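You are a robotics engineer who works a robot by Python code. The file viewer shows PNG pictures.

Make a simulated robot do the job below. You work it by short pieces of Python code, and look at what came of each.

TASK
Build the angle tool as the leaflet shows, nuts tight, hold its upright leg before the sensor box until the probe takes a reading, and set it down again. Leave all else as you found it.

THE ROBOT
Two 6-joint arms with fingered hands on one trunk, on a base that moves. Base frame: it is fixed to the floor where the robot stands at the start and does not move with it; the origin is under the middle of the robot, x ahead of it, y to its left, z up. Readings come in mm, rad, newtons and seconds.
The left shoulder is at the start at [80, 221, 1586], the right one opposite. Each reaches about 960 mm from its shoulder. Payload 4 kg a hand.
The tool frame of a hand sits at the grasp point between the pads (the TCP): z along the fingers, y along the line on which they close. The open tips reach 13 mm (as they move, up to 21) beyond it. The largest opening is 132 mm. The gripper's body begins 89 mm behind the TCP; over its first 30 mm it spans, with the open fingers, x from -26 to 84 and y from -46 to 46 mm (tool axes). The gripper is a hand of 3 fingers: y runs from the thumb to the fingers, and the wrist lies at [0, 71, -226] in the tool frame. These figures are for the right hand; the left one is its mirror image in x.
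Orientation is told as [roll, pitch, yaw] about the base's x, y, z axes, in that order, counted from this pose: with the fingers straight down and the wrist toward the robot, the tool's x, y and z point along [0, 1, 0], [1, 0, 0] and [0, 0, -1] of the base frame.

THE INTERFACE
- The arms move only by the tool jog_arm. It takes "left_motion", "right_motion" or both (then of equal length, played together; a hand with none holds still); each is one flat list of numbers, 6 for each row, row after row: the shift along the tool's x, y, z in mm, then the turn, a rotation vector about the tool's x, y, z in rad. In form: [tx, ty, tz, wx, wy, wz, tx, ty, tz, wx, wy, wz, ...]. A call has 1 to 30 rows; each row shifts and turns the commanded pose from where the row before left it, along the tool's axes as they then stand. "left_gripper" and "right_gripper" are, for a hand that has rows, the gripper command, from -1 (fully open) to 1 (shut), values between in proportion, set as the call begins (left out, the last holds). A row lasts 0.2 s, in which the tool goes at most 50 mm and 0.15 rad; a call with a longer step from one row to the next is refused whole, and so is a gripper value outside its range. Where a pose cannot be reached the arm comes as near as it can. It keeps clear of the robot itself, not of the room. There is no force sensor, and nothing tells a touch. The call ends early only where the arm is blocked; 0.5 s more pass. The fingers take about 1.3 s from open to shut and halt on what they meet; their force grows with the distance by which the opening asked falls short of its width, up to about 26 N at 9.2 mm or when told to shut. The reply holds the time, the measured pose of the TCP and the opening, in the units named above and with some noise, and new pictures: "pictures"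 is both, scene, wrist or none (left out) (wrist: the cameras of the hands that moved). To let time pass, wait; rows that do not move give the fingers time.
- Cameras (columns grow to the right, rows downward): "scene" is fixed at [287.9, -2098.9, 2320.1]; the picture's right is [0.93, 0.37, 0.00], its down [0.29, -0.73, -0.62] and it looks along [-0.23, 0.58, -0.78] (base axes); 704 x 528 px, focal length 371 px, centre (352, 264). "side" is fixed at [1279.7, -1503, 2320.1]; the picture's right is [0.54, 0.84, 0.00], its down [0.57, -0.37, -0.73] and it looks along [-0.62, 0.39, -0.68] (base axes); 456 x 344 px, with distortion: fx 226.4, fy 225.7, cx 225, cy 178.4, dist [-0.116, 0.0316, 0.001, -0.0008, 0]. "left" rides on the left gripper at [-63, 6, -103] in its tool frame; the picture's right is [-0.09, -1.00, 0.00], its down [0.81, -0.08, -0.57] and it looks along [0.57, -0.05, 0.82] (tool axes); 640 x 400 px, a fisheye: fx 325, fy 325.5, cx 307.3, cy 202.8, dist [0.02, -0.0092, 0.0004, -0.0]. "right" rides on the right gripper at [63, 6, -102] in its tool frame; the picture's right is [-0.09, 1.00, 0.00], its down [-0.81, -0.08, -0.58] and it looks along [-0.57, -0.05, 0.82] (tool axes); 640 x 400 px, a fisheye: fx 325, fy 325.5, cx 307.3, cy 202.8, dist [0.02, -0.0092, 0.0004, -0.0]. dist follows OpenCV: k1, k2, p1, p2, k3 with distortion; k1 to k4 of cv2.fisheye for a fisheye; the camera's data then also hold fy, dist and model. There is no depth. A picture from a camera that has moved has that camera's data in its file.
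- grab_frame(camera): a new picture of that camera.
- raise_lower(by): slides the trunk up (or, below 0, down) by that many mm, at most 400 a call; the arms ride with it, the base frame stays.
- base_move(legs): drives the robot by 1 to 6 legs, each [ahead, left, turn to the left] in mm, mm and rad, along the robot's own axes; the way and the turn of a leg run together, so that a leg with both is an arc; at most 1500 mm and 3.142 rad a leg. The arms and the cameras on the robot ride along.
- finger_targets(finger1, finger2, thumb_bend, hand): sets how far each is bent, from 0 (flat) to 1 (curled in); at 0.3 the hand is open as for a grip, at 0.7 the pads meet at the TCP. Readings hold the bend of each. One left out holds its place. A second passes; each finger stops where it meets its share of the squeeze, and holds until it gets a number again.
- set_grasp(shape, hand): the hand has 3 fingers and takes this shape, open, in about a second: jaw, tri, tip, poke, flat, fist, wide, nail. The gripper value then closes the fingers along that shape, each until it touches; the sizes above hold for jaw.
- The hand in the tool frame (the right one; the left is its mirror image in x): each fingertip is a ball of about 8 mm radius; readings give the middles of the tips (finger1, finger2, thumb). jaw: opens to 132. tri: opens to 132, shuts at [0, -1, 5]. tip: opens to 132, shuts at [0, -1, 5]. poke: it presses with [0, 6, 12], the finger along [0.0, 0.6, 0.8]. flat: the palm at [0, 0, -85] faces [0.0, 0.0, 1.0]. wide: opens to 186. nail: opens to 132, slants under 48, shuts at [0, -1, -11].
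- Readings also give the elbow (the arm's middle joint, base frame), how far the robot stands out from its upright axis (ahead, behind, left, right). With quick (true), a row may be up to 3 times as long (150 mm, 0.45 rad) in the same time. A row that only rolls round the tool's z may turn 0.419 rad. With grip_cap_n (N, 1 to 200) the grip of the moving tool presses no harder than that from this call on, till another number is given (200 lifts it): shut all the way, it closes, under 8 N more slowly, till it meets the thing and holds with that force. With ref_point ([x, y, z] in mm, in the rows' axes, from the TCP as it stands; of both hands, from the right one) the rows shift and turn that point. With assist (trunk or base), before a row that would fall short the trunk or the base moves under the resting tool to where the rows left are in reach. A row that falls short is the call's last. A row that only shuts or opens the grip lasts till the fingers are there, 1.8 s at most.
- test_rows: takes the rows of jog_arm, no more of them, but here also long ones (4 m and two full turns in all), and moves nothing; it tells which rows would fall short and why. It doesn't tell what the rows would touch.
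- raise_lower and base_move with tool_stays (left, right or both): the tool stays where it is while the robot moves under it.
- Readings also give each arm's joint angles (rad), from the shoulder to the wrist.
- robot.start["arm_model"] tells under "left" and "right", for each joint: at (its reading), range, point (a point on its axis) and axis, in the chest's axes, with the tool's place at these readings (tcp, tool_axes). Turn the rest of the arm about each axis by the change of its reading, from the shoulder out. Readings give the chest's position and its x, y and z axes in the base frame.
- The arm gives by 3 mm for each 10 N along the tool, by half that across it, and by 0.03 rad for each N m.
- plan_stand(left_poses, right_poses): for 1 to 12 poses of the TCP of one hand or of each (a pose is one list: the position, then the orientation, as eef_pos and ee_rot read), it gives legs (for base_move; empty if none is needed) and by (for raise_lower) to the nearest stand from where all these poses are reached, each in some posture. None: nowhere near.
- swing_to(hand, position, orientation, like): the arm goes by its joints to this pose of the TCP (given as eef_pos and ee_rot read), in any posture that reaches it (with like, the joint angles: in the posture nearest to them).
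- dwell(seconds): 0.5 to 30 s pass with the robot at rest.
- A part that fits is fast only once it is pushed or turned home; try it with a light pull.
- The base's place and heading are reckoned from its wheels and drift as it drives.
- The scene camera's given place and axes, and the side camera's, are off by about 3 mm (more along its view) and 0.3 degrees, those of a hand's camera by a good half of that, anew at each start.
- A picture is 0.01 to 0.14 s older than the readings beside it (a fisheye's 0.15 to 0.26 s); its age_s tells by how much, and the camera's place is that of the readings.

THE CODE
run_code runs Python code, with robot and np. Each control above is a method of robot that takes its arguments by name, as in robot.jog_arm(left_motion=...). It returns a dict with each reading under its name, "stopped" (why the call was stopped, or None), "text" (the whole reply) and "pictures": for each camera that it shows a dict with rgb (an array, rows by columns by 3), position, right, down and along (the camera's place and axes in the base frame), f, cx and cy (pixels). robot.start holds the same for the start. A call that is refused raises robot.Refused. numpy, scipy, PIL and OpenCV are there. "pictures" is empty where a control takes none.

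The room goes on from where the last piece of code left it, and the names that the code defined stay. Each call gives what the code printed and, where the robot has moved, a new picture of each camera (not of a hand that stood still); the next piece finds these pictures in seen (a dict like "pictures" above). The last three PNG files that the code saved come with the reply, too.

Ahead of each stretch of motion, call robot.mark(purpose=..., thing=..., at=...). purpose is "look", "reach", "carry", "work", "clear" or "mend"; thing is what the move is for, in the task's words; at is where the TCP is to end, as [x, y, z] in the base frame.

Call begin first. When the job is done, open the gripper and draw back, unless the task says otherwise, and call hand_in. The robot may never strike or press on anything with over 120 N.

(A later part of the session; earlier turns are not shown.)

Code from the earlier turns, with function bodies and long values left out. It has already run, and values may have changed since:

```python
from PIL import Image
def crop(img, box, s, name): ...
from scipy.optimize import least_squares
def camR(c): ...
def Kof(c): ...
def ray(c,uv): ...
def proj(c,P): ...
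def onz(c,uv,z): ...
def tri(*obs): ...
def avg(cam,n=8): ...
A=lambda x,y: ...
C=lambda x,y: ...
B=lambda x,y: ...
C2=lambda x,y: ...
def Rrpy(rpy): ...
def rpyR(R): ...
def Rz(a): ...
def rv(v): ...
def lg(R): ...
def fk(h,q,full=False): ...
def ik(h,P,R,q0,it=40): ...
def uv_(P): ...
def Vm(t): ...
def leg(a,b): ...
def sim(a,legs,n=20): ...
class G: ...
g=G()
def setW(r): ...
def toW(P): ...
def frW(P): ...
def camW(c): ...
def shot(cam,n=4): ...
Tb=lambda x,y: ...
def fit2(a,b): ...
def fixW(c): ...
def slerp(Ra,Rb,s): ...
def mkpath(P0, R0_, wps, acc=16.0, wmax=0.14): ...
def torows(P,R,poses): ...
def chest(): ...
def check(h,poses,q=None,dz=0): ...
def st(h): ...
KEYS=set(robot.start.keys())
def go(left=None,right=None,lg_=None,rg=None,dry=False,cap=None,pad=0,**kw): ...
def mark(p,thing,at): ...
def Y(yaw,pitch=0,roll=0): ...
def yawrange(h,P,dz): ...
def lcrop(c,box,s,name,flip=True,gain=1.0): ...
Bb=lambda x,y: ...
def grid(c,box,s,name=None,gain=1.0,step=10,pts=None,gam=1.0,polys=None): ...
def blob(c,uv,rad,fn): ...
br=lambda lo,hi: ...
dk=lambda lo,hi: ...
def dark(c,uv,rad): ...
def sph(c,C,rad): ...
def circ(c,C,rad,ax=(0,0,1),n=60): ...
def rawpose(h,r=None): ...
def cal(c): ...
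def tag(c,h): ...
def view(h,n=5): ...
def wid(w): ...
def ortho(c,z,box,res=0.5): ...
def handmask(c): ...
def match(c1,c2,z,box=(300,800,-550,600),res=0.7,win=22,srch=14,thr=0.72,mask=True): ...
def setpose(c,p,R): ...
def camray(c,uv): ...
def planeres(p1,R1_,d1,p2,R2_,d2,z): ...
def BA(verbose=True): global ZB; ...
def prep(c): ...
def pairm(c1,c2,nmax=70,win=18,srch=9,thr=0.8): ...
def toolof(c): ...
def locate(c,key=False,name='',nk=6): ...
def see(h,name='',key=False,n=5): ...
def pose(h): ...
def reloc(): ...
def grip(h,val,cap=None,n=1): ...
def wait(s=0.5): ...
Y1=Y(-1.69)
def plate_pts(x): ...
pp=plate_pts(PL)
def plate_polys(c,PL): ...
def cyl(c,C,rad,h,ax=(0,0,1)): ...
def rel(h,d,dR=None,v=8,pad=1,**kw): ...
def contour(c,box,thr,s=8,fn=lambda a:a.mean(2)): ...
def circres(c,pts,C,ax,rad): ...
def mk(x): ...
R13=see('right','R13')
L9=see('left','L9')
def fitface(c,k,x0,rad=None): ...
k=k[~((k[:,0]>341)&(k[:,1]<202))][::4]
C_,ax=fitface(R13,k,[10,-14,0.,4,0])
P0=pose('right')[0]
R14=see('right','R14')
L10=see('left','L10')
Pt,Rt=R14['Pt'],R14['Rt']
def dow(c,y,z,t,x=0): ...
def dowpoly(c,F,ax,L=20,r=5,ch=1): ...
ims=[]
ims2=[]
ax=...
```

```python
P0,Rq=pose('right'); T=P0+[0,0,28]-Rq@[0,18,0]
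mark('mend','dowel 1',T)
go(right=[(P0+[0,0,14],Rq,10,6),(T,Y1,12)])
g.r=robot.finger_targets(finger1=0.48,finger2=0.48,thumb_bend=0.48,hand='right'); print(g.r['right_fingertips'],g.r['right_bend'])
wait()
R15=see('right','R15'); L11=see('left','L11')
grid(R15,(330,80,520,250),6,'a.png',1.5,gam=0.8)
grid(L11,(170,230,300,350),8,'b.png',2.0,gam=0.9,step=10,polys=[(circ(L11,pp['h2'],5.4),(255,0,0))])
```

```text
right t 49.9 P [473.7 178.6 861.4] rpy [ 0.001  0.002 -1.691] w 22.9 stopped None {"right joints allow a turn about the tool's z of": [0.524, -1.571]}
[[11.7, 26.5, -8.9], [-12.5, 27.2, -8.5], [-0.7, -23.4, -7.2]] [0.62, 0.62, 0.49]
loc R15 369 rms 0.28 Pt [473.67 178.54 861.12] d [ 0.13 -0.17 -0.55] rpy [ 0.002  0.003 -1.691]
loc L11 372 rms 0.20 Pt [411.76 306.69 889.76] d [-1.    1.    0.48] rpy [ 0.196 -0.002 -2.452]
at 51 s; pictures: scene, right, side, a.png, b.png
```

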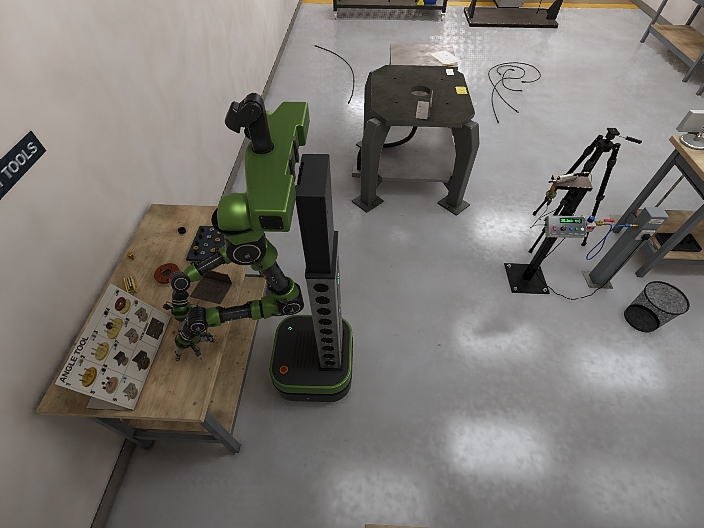

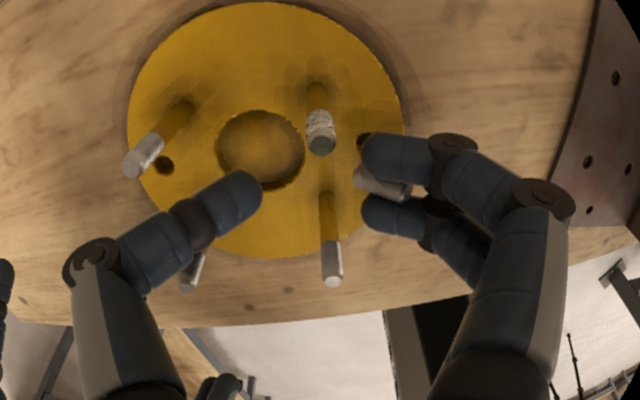

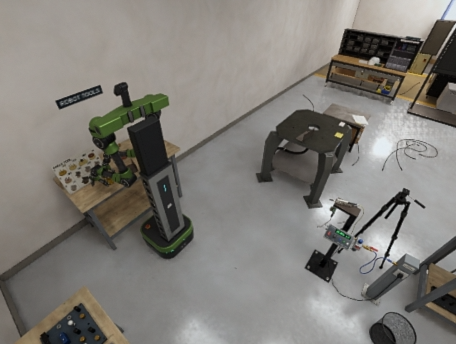

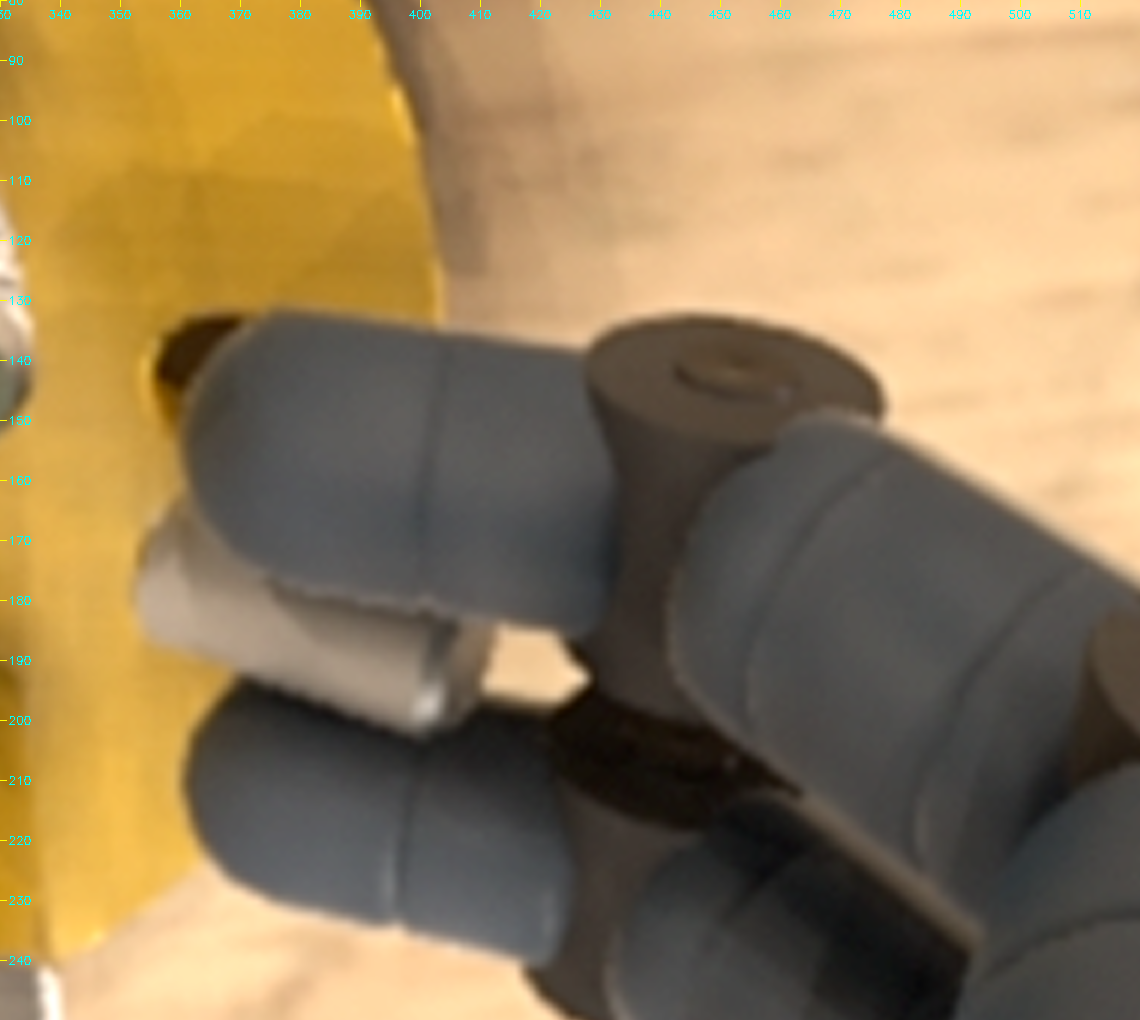

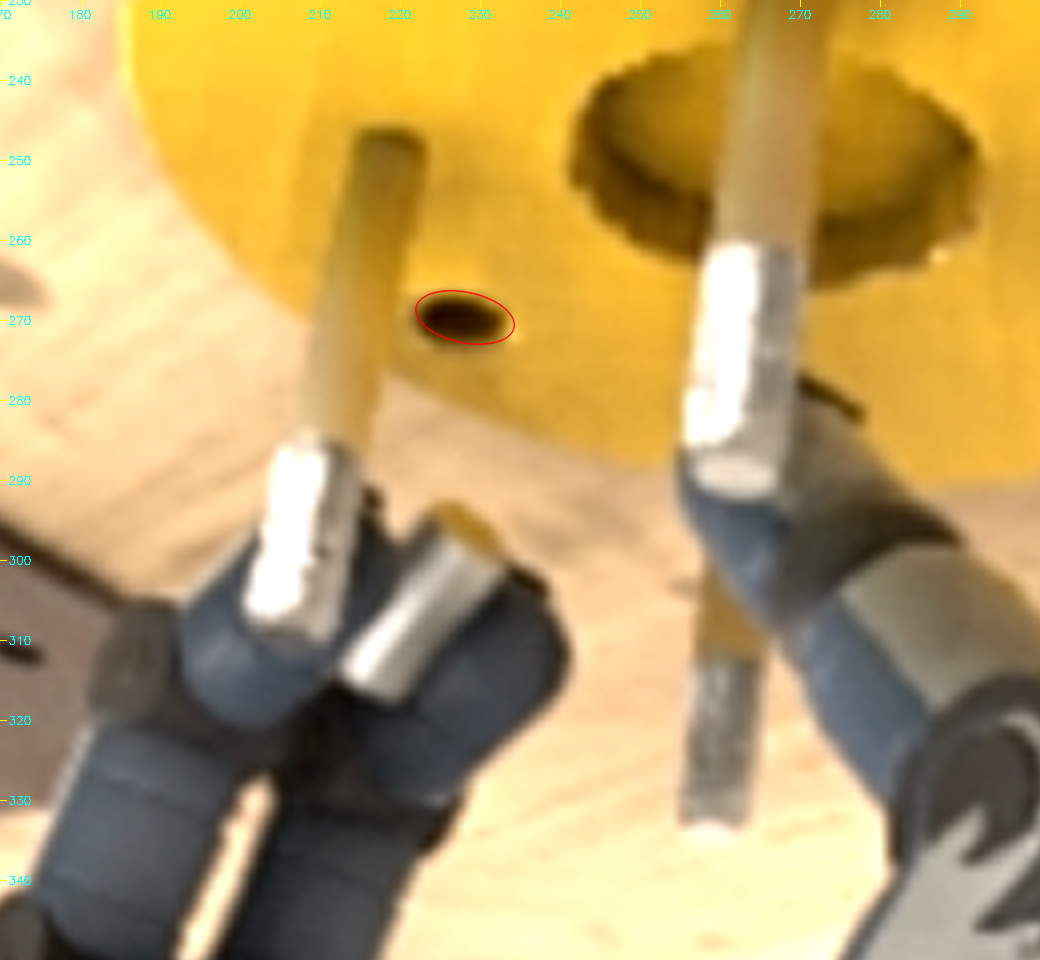

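```python
print(g.r['text'])
```

```text
time: 51.4
left_eef_pos: [-602.6, -1682.8, 888.4]
left_ee_rot: [0.194, -0.004, 0.976]
left_grip_width: 131.7
left_shape: jaw
left_bend: [0.3, 0.3, 0.3]
left_fingertips: [[-12.1, 74.2, 5.6], [12.3, 73.6, 4.6], [-0.4, -74.9, 3.7]]
left_joint angles: [0.304, -0.337, 0.0, 2.021, -0.129, -0.976, -2.648]
left_elbow: [-236.8, -1458.3, 1110.1]
right_eef_pos: [-699.3, -1577.9, 860.8]
right_ee_rot: [0.001, 0.003, 1.738]
right_grip_width: 37.6
right_shape: fingers
right_bend: [0.61, 0.61, 0.49]
right_fingertips: [[11.9, 27.5, -8.2], [-12.0, 28.0, -7.6], [-0.6, -23.8, -7.1]]
right_joint angles: [-0.712, 0.351, 0.0, 1.183, 0.529, -1.042, 2.243]
right_elbow: [-525.2, -1221.7, 1139.4]
trunk travel left (down, up): [-729.0, 111.0]
robot x, y, heading: [-295.3, -1272.4, -2.855]
stands out: [561.0, 290.0, 397.0, 320.0]
chest position: [-299.7, -1274.2, 1477.3]
chest axes: [[-0.9605, -0.2784, -0.0016], [0.2784, -0.9605, -0.0009], [-0.0013, -0.0013, 1.0]]
at 51 s; pictures: none, as the robot has not moved
```

```python
g.r=robot.finger_targets(finger1=0.48,finger2=0.48,hand='right'); print(g.r['right_fingertips'],g.r['right_bend'],g.r['stopped'],{k:g.r[k] for k in g.r if k not in KEYS})
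R16=see('right','R16'); L12=see('left','L12')
grid(R16,(330,80,520,250),6,'a.png',1.5,gam=0.8)
grid(L12,(170,230,300,350),8,'b.png',2.0,gam=0.9,step=10,polys=[(circ(L12,pp['h2'],5.4),(255,0,0))])
```

```text
[[11.6, 34.9, -5.8], [-12.2, 35.6, -6.3], [0.1, -28.9, -2.9]] [0.56, 0.56, 0.49] None {}
loc R16 365 rms 0.28 Pt [473.67 178.56 861.13] d [ 0.04 -0.13 -0.54] rpy [ 0.002  0.003 -1.691]
loc L12 373 rms 0.20 Pt [411.78 306.69 889.74] d [-0.98  1.    0.46] rpy [ 0.196 -0.002 -2.452]
at 52 s; pictures: scene, right, side, a.png, b.png
```

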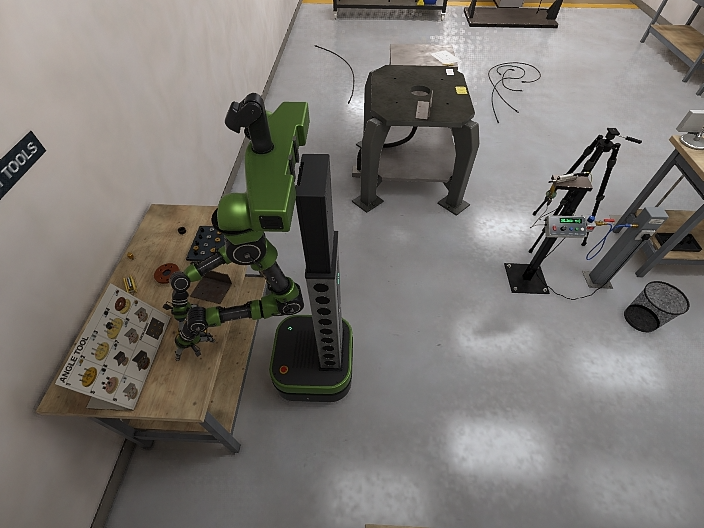

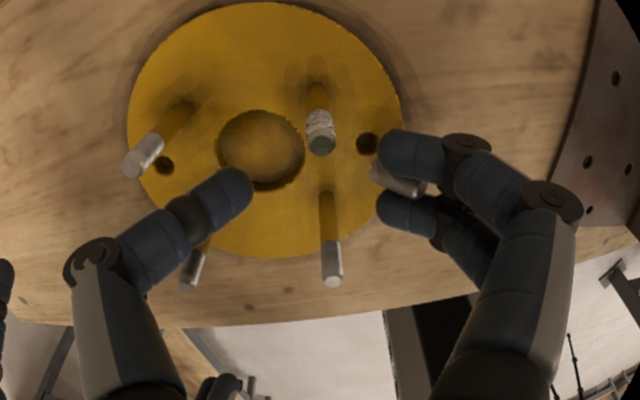

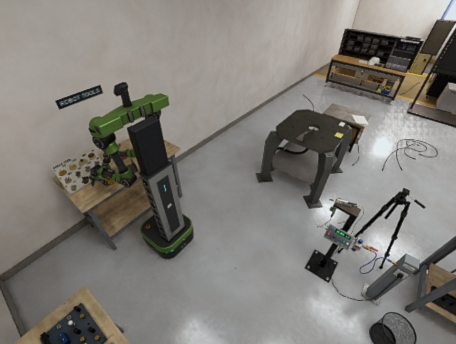

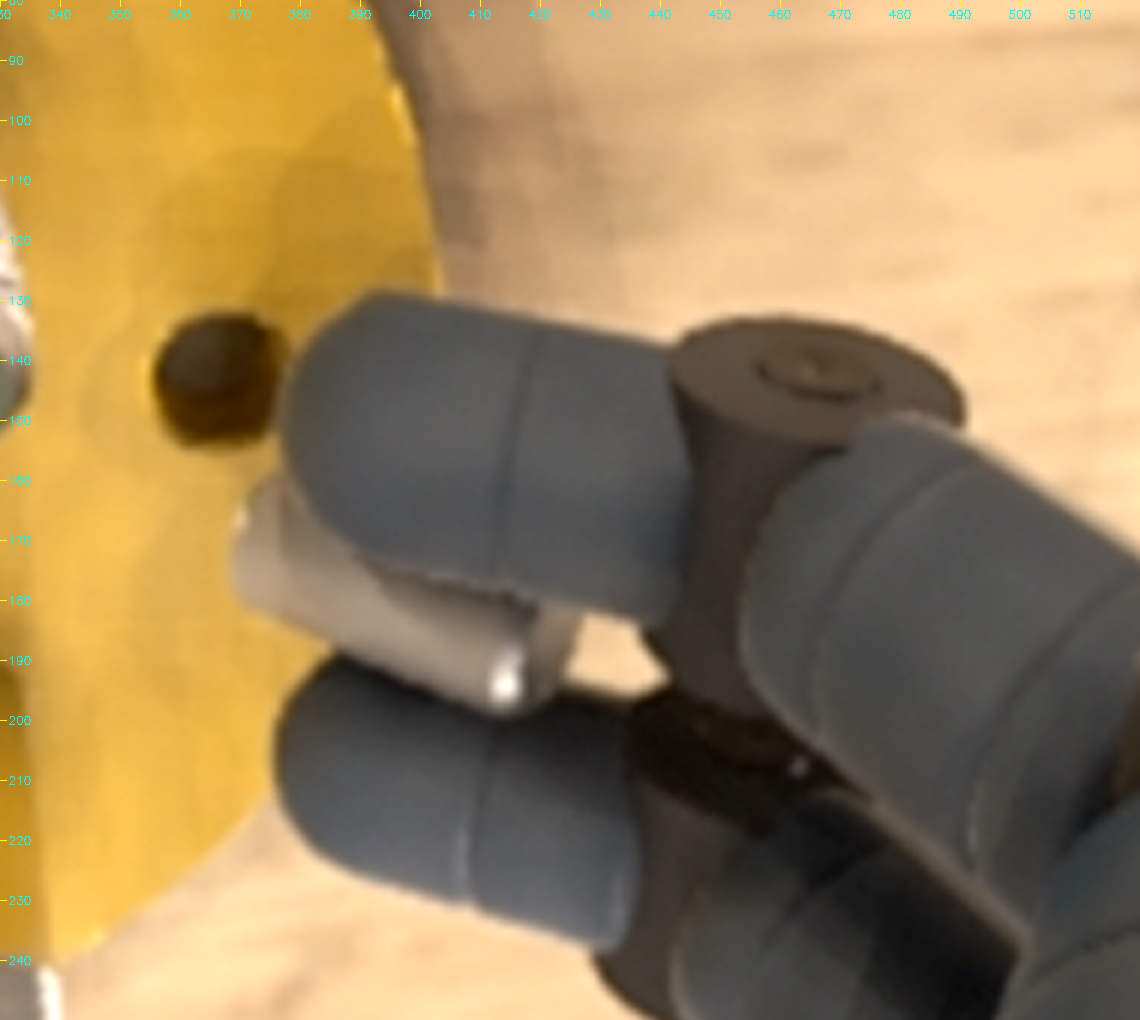

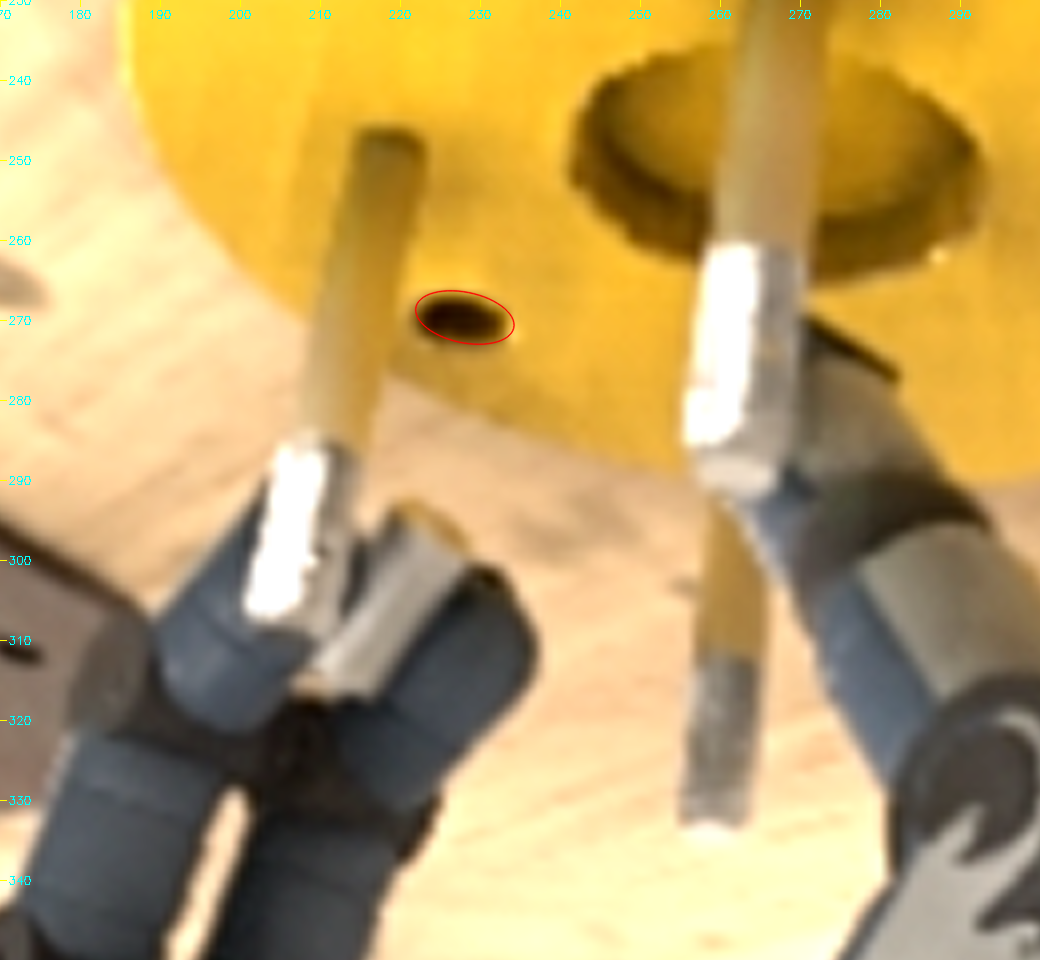

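```python
def ontool(c,uv,x):
    d=c['Rt'].T@ray(c,uv); p=c['Rt'].T@(c['position']-c['Pt']); return p+d*(x-p[0])/d[0]
for c,uv in ((R14,(428,140)),(R15,(453,141.5)),(R16,(466.5,141.5))):
    k=ontool(c,uv,22); t=c['tips'][:2].mean(0); print(k,t,np.degrees(np.arctan2(k[1]-t[1],t[2]-k[2])),np.hypot(*(k-t)[1:]))
def ft(h='right',**k):
    g.r=robot.finger_targets(hand=h,**k); print(g.r['time'],g.r[h+'_fingertips'],g.r[h+'_bend'],g.r['stopped'])
ft(finger1=0.44,finger2=0.44); ft(finger1=0.44,finger2=0.44)
R17=see('right','R17'); L13=see('left','L13')
grid(R17,(370,80,560,250),6,'a.png',1.5,gam=0.8)
grid(L13,(170,230,300,350),8,'b.png',2.0,gam=0.9,step=10,polys=[(circ(L13,pp['h2'],5.4),(255,0,0))])
```

```text
[ 22.     38.759 -19.915] [ -0.05  18.55 -10.  ] 63.86550667502912 22.510439313042667
[ 22.     46.049 -21.675] [-0.05 27.75 -7.9 ] 53.02838316034601 22.903960893785552
[ 22.     50.344 -22.034] [-0.3  35.25 -6.05] 43.360125478547225 21.984280150878742
53.2 [[12.5, 43.7, -4.8], [-11.8, 44.1, -5.4], [0.1, -33.9, 0.0]] [0.5, 0.5, 0.48] None
54.1 [[11.9, 43.3, -4.1], [-12.5, 42.9, -3.8], [0.1, -38.5, 2.0]] [0.5, 0.5, 0.48] None
loc R17 367 rms 0.29 Pt [473.69 178.56 861.14] d [ 0.06 -0.13 -0.54] rpy [ 0.002  0.003 -1.691]
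loc L13 371 rms 0.19 Pt [411.78 306.69 889.75] d [-0.98  1.    0.47] rpy [ 0.196 -0.002 -2.452]
at 54 s; pictures: scene, right, side, a.png, b.png
```

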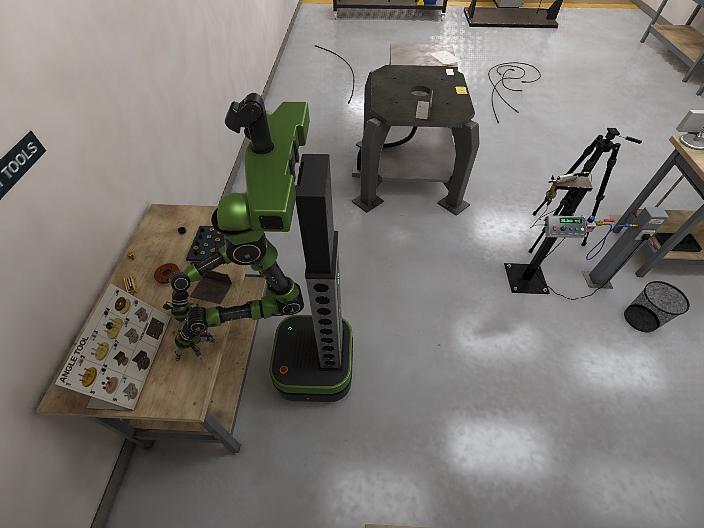

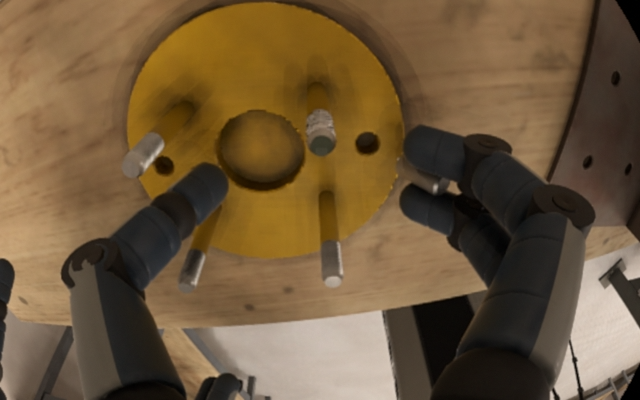

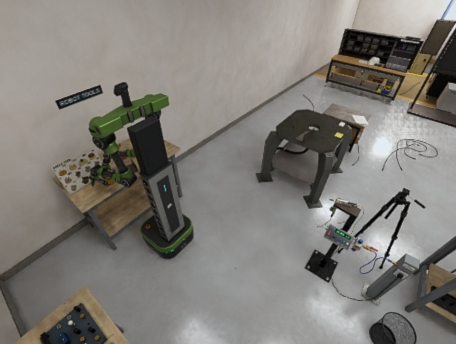

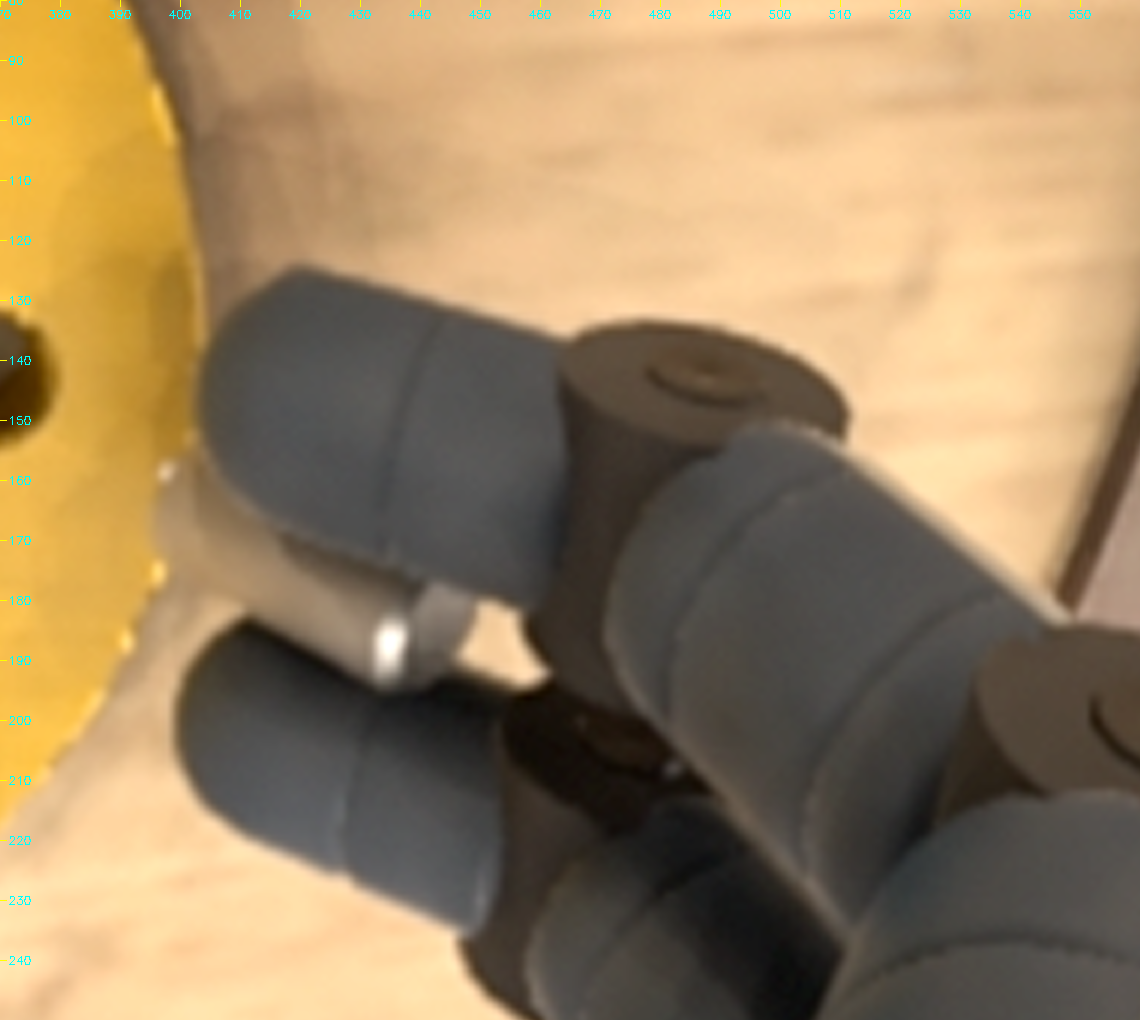

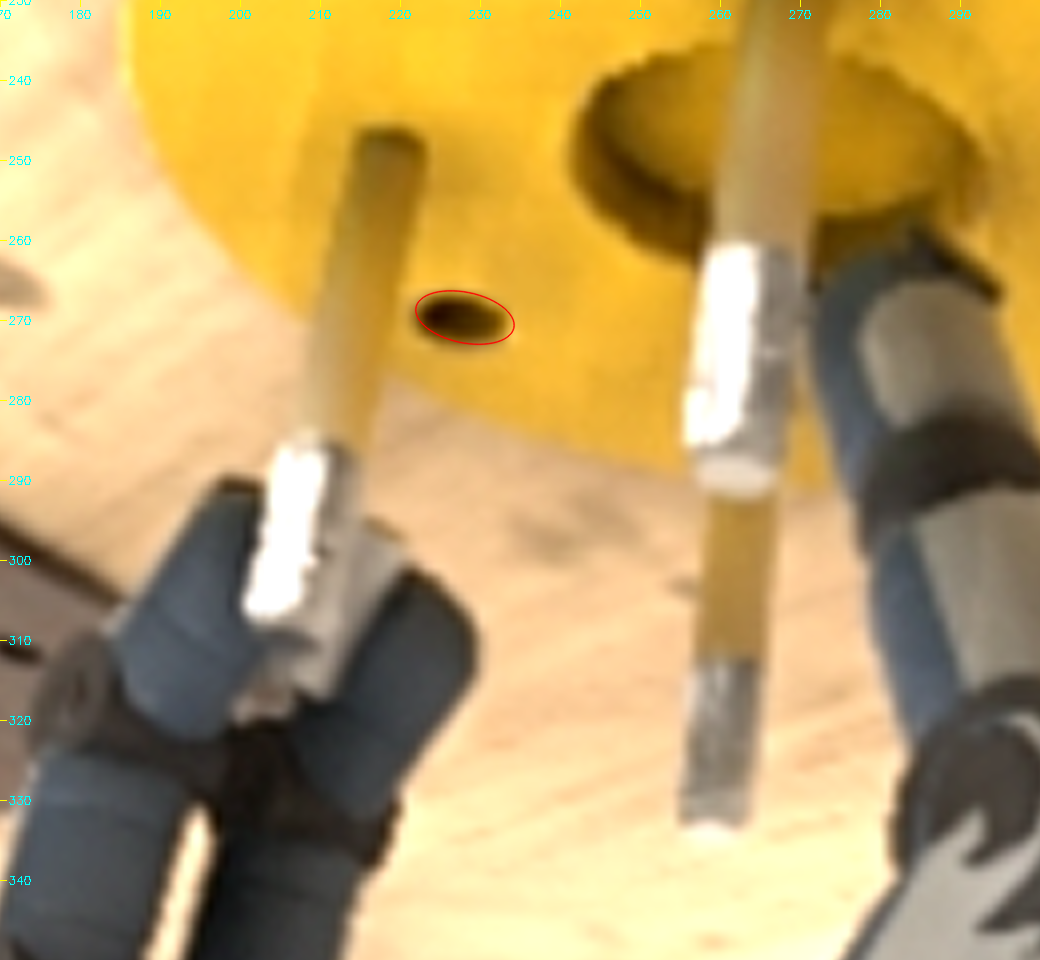

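```python
def linkang(c,uv):
    k=ontool(c,uv,22); t=c['tips'][:2].mean(0); print(k,t,np.degrees(np.arctan2(k[1]-t[1],t[2]-k[2])),np.hypot(*(k-t)[1:]))
linkang(R17,(488,143))
ft(finger1=0.35,finger2=0.35); ft(finger1=0.35,finger2=0.35)
R18=see('right','R18'); L14=see('left','L14')
grid(R18,(400,80,590,250),6,'a.png',1.5,gam=0.8)
grid(L14,(150,230,280,350),8,'b.png',2.0,gam=0.9,step=10,polys=[(circ(L14,pp['h2'],5.4),(255,0,0))])
```

```text
[ 22.     56.984 -23.532] [-0.3  43.1  -3.95] 35.33717926594242 24.004880313841383
55.0 [[12.2, 51.4, -2.5], [-11.6, 51.5, -2.7], [0.2, -43.9, 3.9]] [0.44, 0.44, 0.49] None
55.9 [[12.2, 50.7, -2.1], [-12.3, 51.7, -2.6], [0.2, -45.1, 4.3]] [0.45, 0.44, 0.48] None
loc R18 365 rms 0.28 Pt [473.68 178.54 861.12] d [ 0.05 -0.16 -0.55] rpy [ 0.002  0.003 -1.691]
loc L14 373 rms 0.21 Pt [411.77 306.69 889.74] d [-0.99  1.01  0.46] rpy [ 0.196 -0.002 -2.452]
at 56 s; pictures: scene, right, side, a.png, b.png
```

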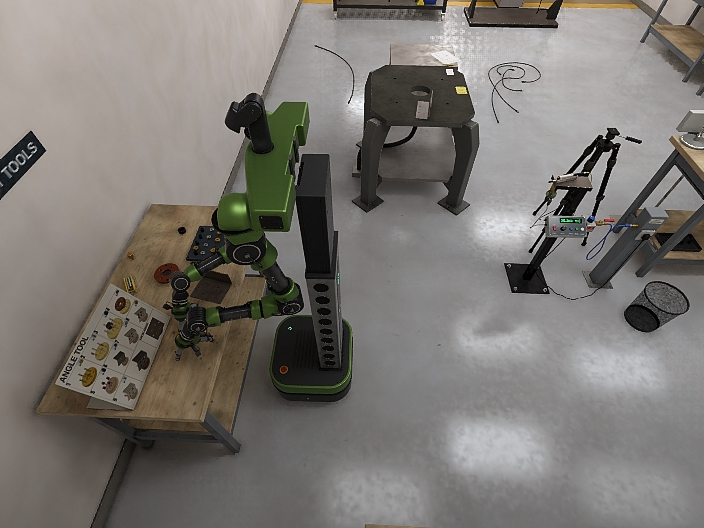

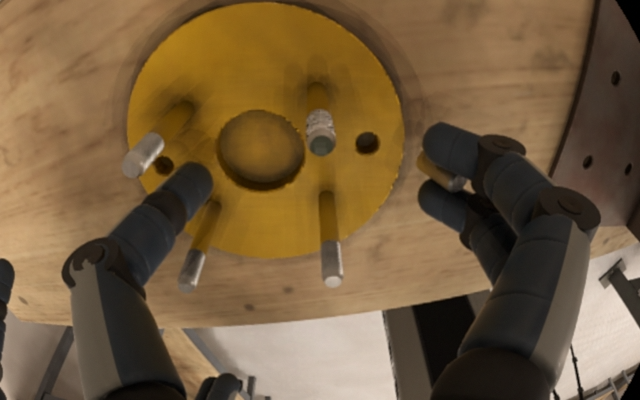

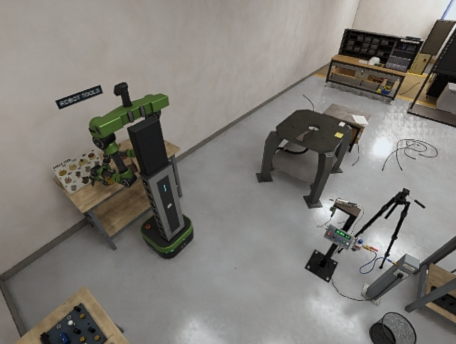

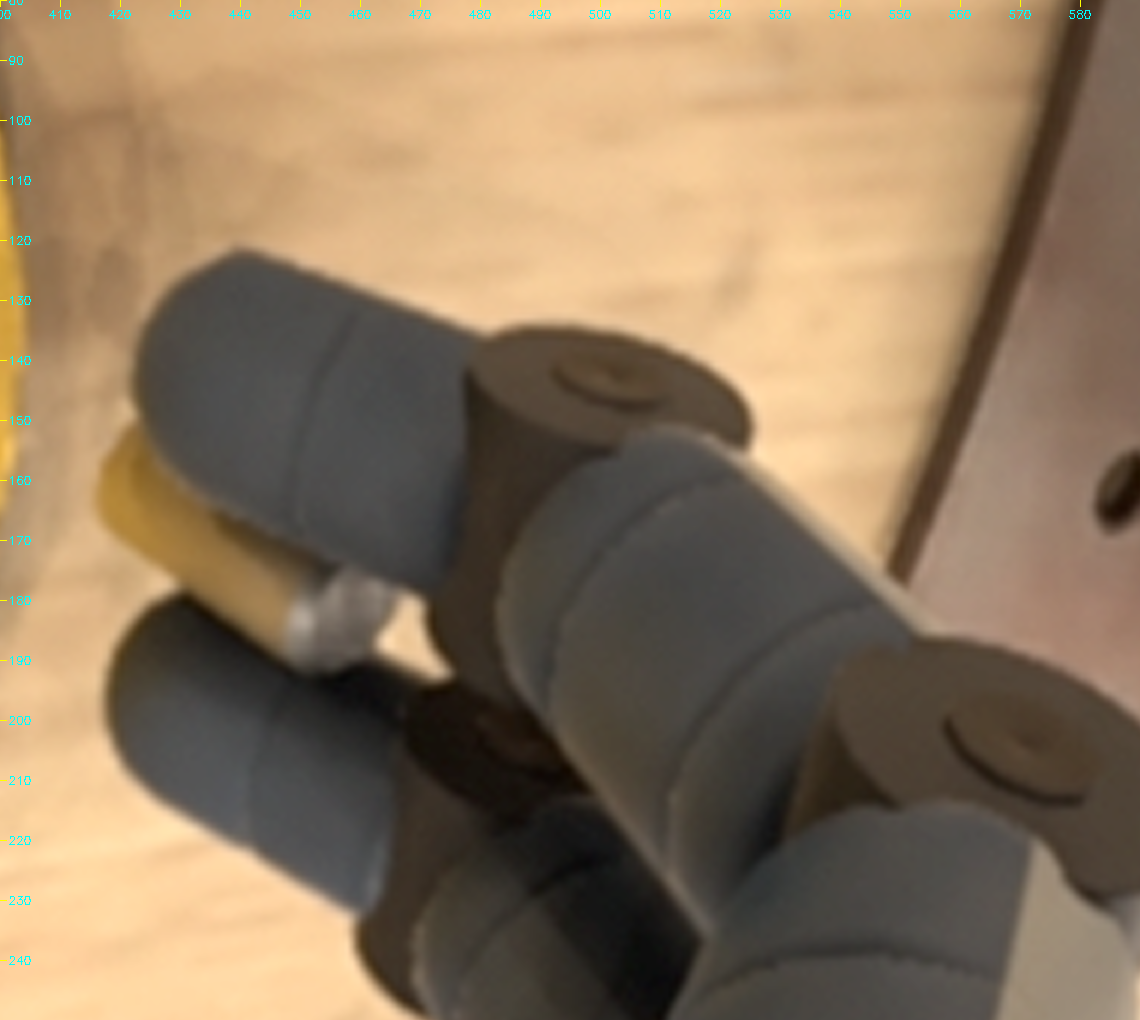

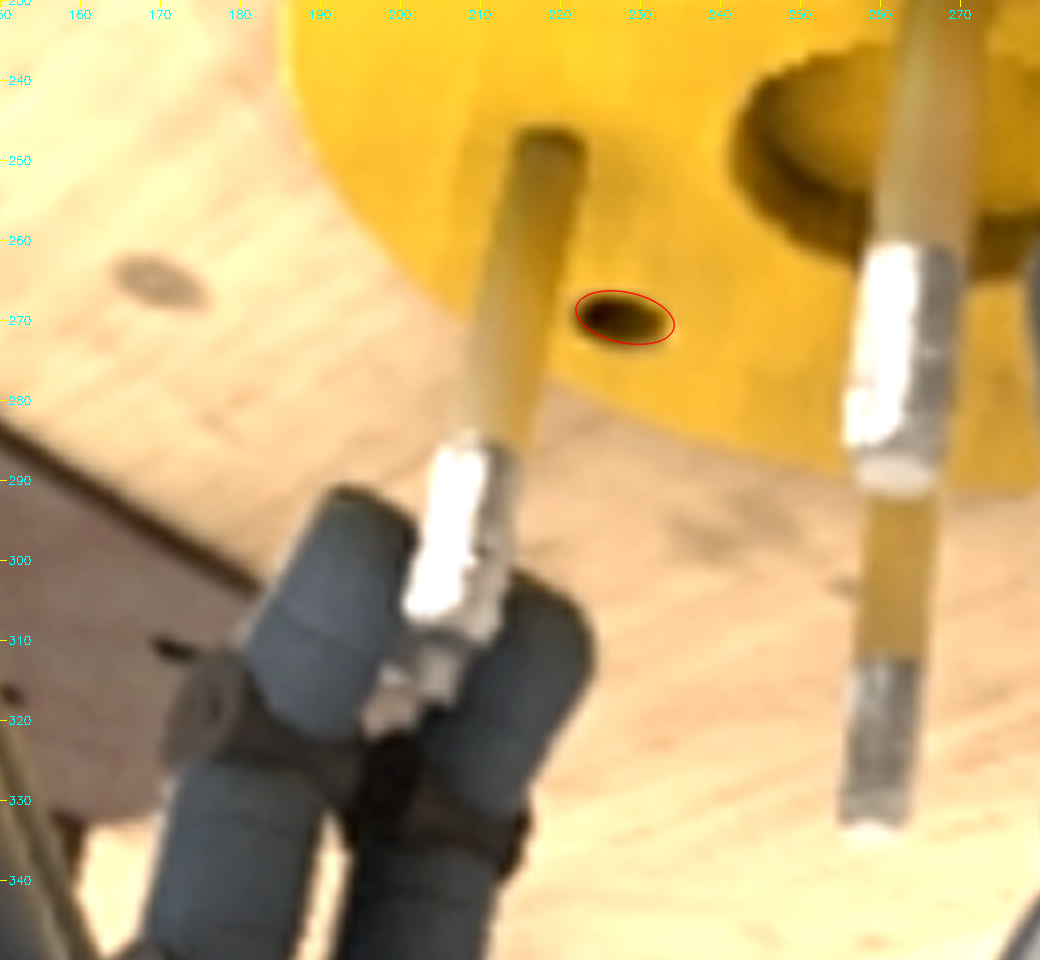

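```python
linkang(R18,(502,144))
ft(finger1=0.34,finger2=0.34,thumb_bend=0.3)
P0,Rq=pose('right'); tf=np.array(g.r['right_fingertips'])[:2].mean(0)
T=pp['h2']+[0,0,14]-Y1@np.array([0,tf[1]-4,tf[2]+9]); print(T,P0)
mark('mend','dowel 1',T)
go(right=[(T,Y1,12)],pad=1); print(g.r['right_fingertips'])
R19=see('right','R19'); L15=see('left','L15')
grid(R19,(400,100,520,220),9,'a.png',1.3,gam=0.8,polys=[(circ(R19,pp['h2'],5.4),(255,0,0))])
grid(L15,(195,255,265,325),14,'b.png',2.0,gam=0.9,step=5,polys=[(circ(L15,pp['h2'],5.4),(255,0,0))])
```

```text
[ 22.     61.483 -24.481] [-0.05 51.2  -2.35] 24.922567238489513 24.403393354166596
56.9 [[11.8, 56.4, -0.7], [-12.1, 56.1, -0.7], [-0.1, -47.7, 6.3]] [0.41, 0.41, 0.42] None
[476.629 203.103 856.765] [473.638 178.757 861.412]
right t 58.1 P [476.5 203.  855.6] rpy [-0.     0.001 -1.682] w 89.5 stopped None {"right joints allow a turn about the tool's z of": [0.524, -1.222]}
[[12.0, 55.2, -0.9], [-12.1, 56.1, -0.7], [-0.1, -47.7, 6.3]]
loc R19 337 rms 0.27 Pt [476.84 202.49 855.13] d [ 0.85 -0.97 -0.6 ] rpy [-0.     0.001 -1.683]
loc L15 374 rms 0.20 Pt [411.89 306.85 889.65] d [-0.84  1.26  0.37] rpy [ 0.196 -0.002 -2.452]
at 58 s; pictures: scene, right, side, a.png, b.png
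```

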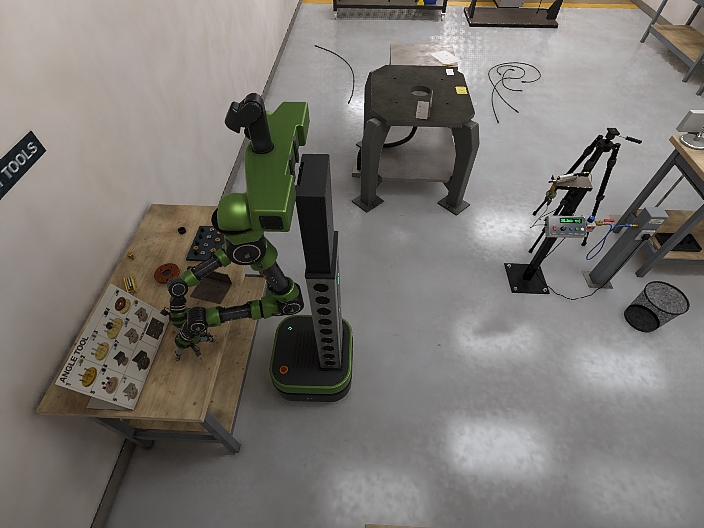

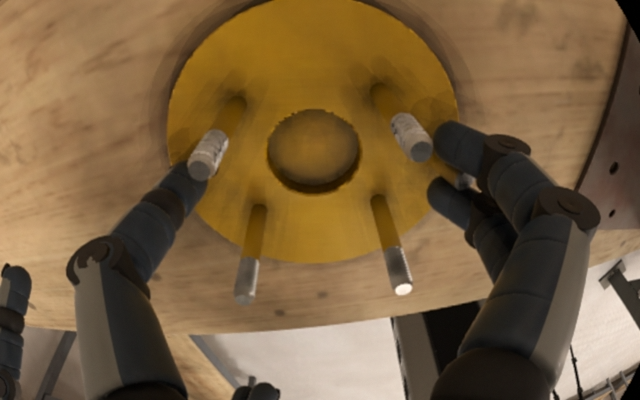

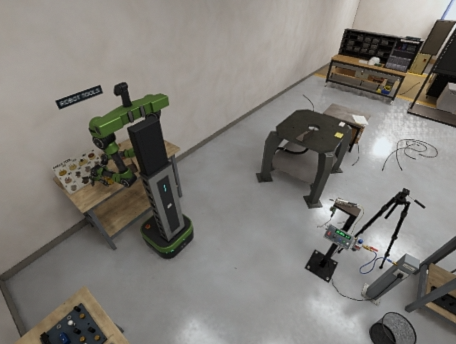

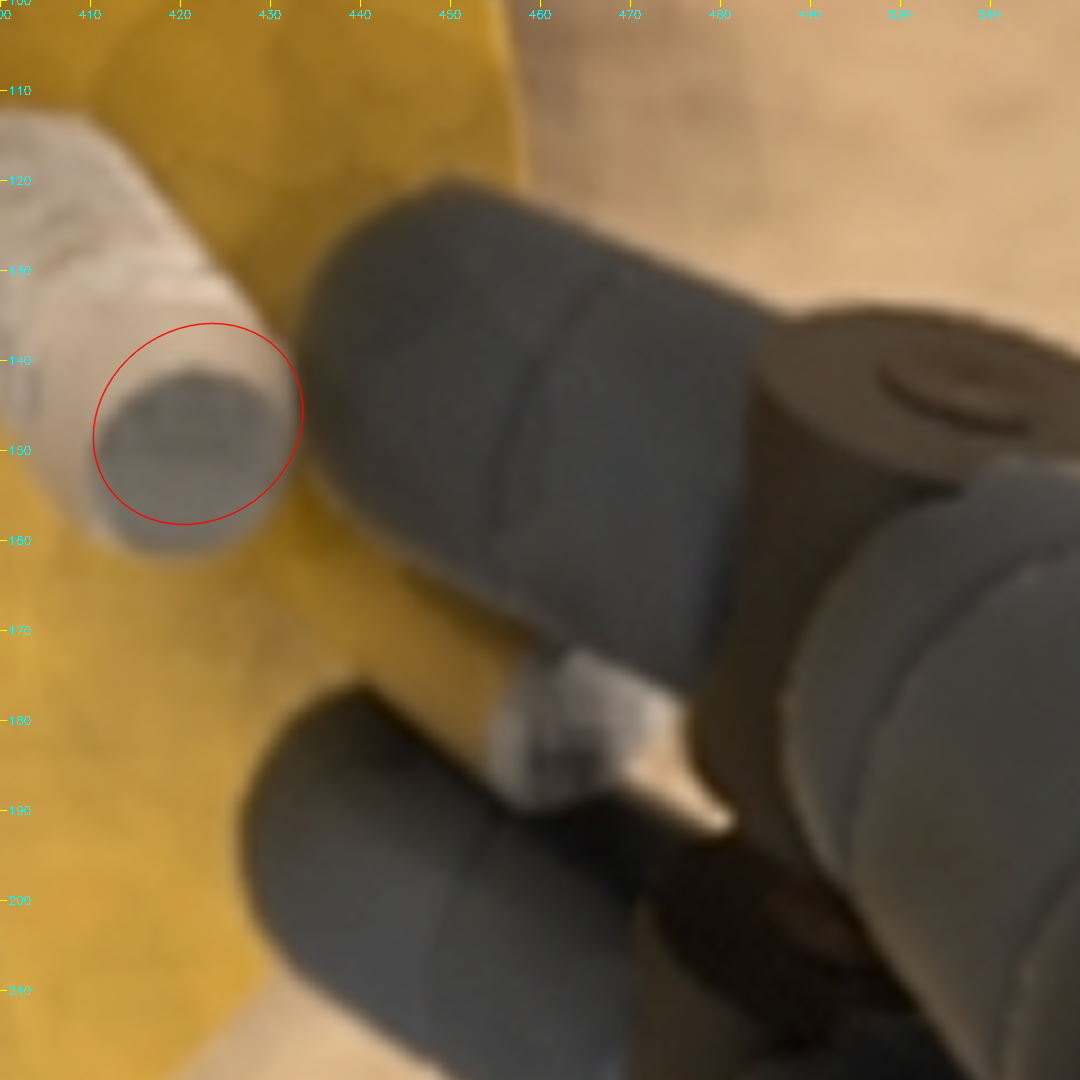

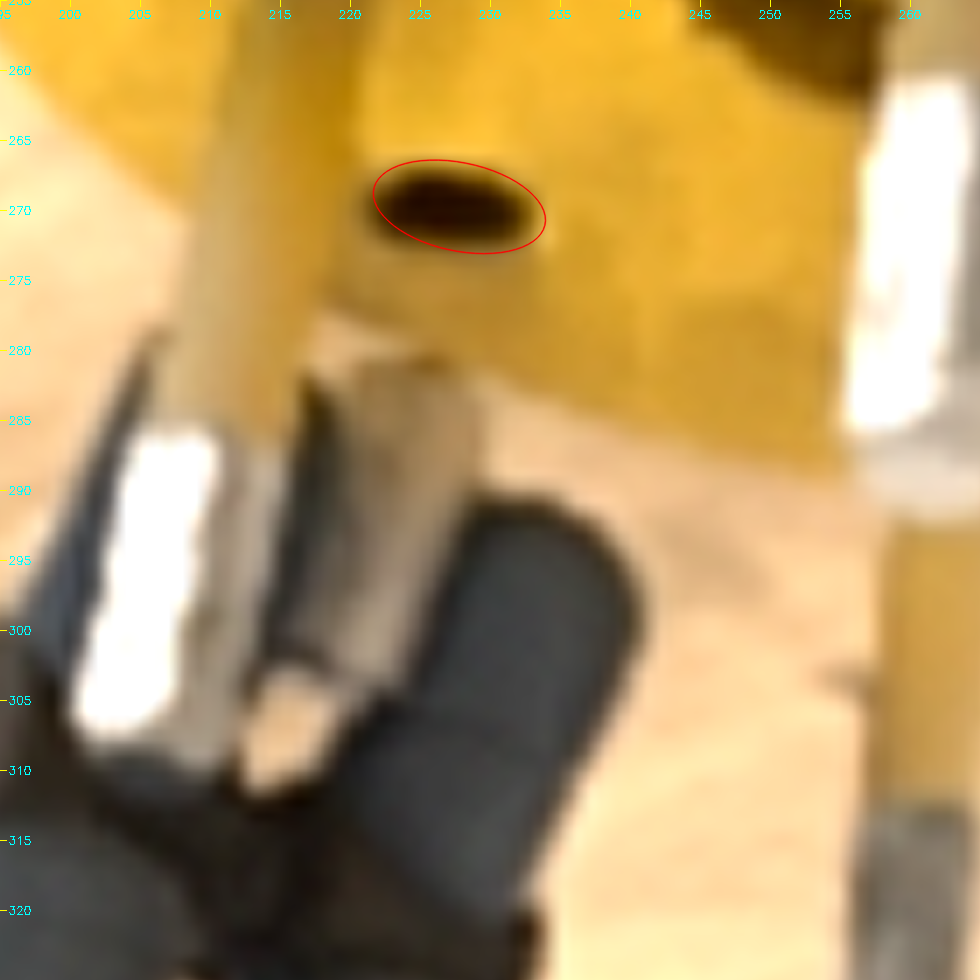

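```python
def silres(c,pts,F,ax,r):
    d=np.atleast_2d(ray(c,pts)); n=np.cross(d,ax); n/=np.linalg.norm(n,axis=1)[:,None]; return np.abs(n@(F-c['position']))-r
def endres(c,pts,C,ax,r):
    pl=circ(c,C,r,ax,400); D=np.linalg.norm(C-c['position'])/325
    return np.array([np.linalg.norm(pl-p,axis=1).min()*D for p in np.array(pts,float)])
def axof(a,b): v=np.array([a,b,1.]); return v/np.linalg.norm(v)
def f(x):
    F=x[:3]; ax=axof(*x[3:5]); Fq=R19['Rt'].T@(F-R19['Pt']); Tq=R19['Rt'].T@(F+20*ax-R19['Pt'])
    return np.r_[silres(R19,[(429,166.5),(435,171.5),(440,176),(447,181.5),(454,187)],F,ax,x[5]),endres(R19,[(460,190),(454.3,183)],F+19*ax,ax,x[5]),endres(R19,[(471.5,179),(469,186)],F+20*ax,ax,x[5]-1),
      0.5*silres(L15,[(229.7,285),(228.3,291),(226,297),(224,303.5),(220.3,283),(219,290),(216.5,298)],F,ax,x[5]),0.5*endres(L15,[(225,280.5)],F,ax,x[5]-1),0.4*Fq[0],0.4*Tq[0],(x[5]-4.9)*2]
s=least_squares(f,[470.4,151.2,846,0,-0.15,4.9]); print(s.x,s.fun.round(2)); F=s.x[:3]; ax=axof(*s.x[3:5])
print('tool foot',R19['Rt'].T@(F-R19['Pt']),'tool ax',R19['Rt'].T@ax,'hole',pp['h2']); linkang(R19,(508,144))
grid(R19,(400,120,500,210),10,'a.png',1.5,gam=0.8,polys=dowpoly(R19,F,ax,r=s.x[5]))
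grid(L15,(205,262,250,315),16,'b.png',2.0,gam=0.9,step=5,polys=dowpoly(L15,F,ax,r=s.x[5]))
```

```text
[471.583 149.684 846.252  -0.021  -0.286   4.553] [-0.12 -0.06  0.08  0.01 -0.07  0.03  0.2   0.24  0.27 -0.37 -0.11 -0.21 -0.14 -0.16 -0.62 -0.73  0.36  0.27  0.36 -0.69]
tool foot [ 0.684 53.074  8.819] tool ax [ 0.011  0.274 -0.962] hole [470.415 151.224 834.465]
[ 22.     63.636 -24.596] [-0.05 55.65 -0.8 ] 18.552506336627495 25.100151956904945
at 58 s; pictures: a.png, b.png
```

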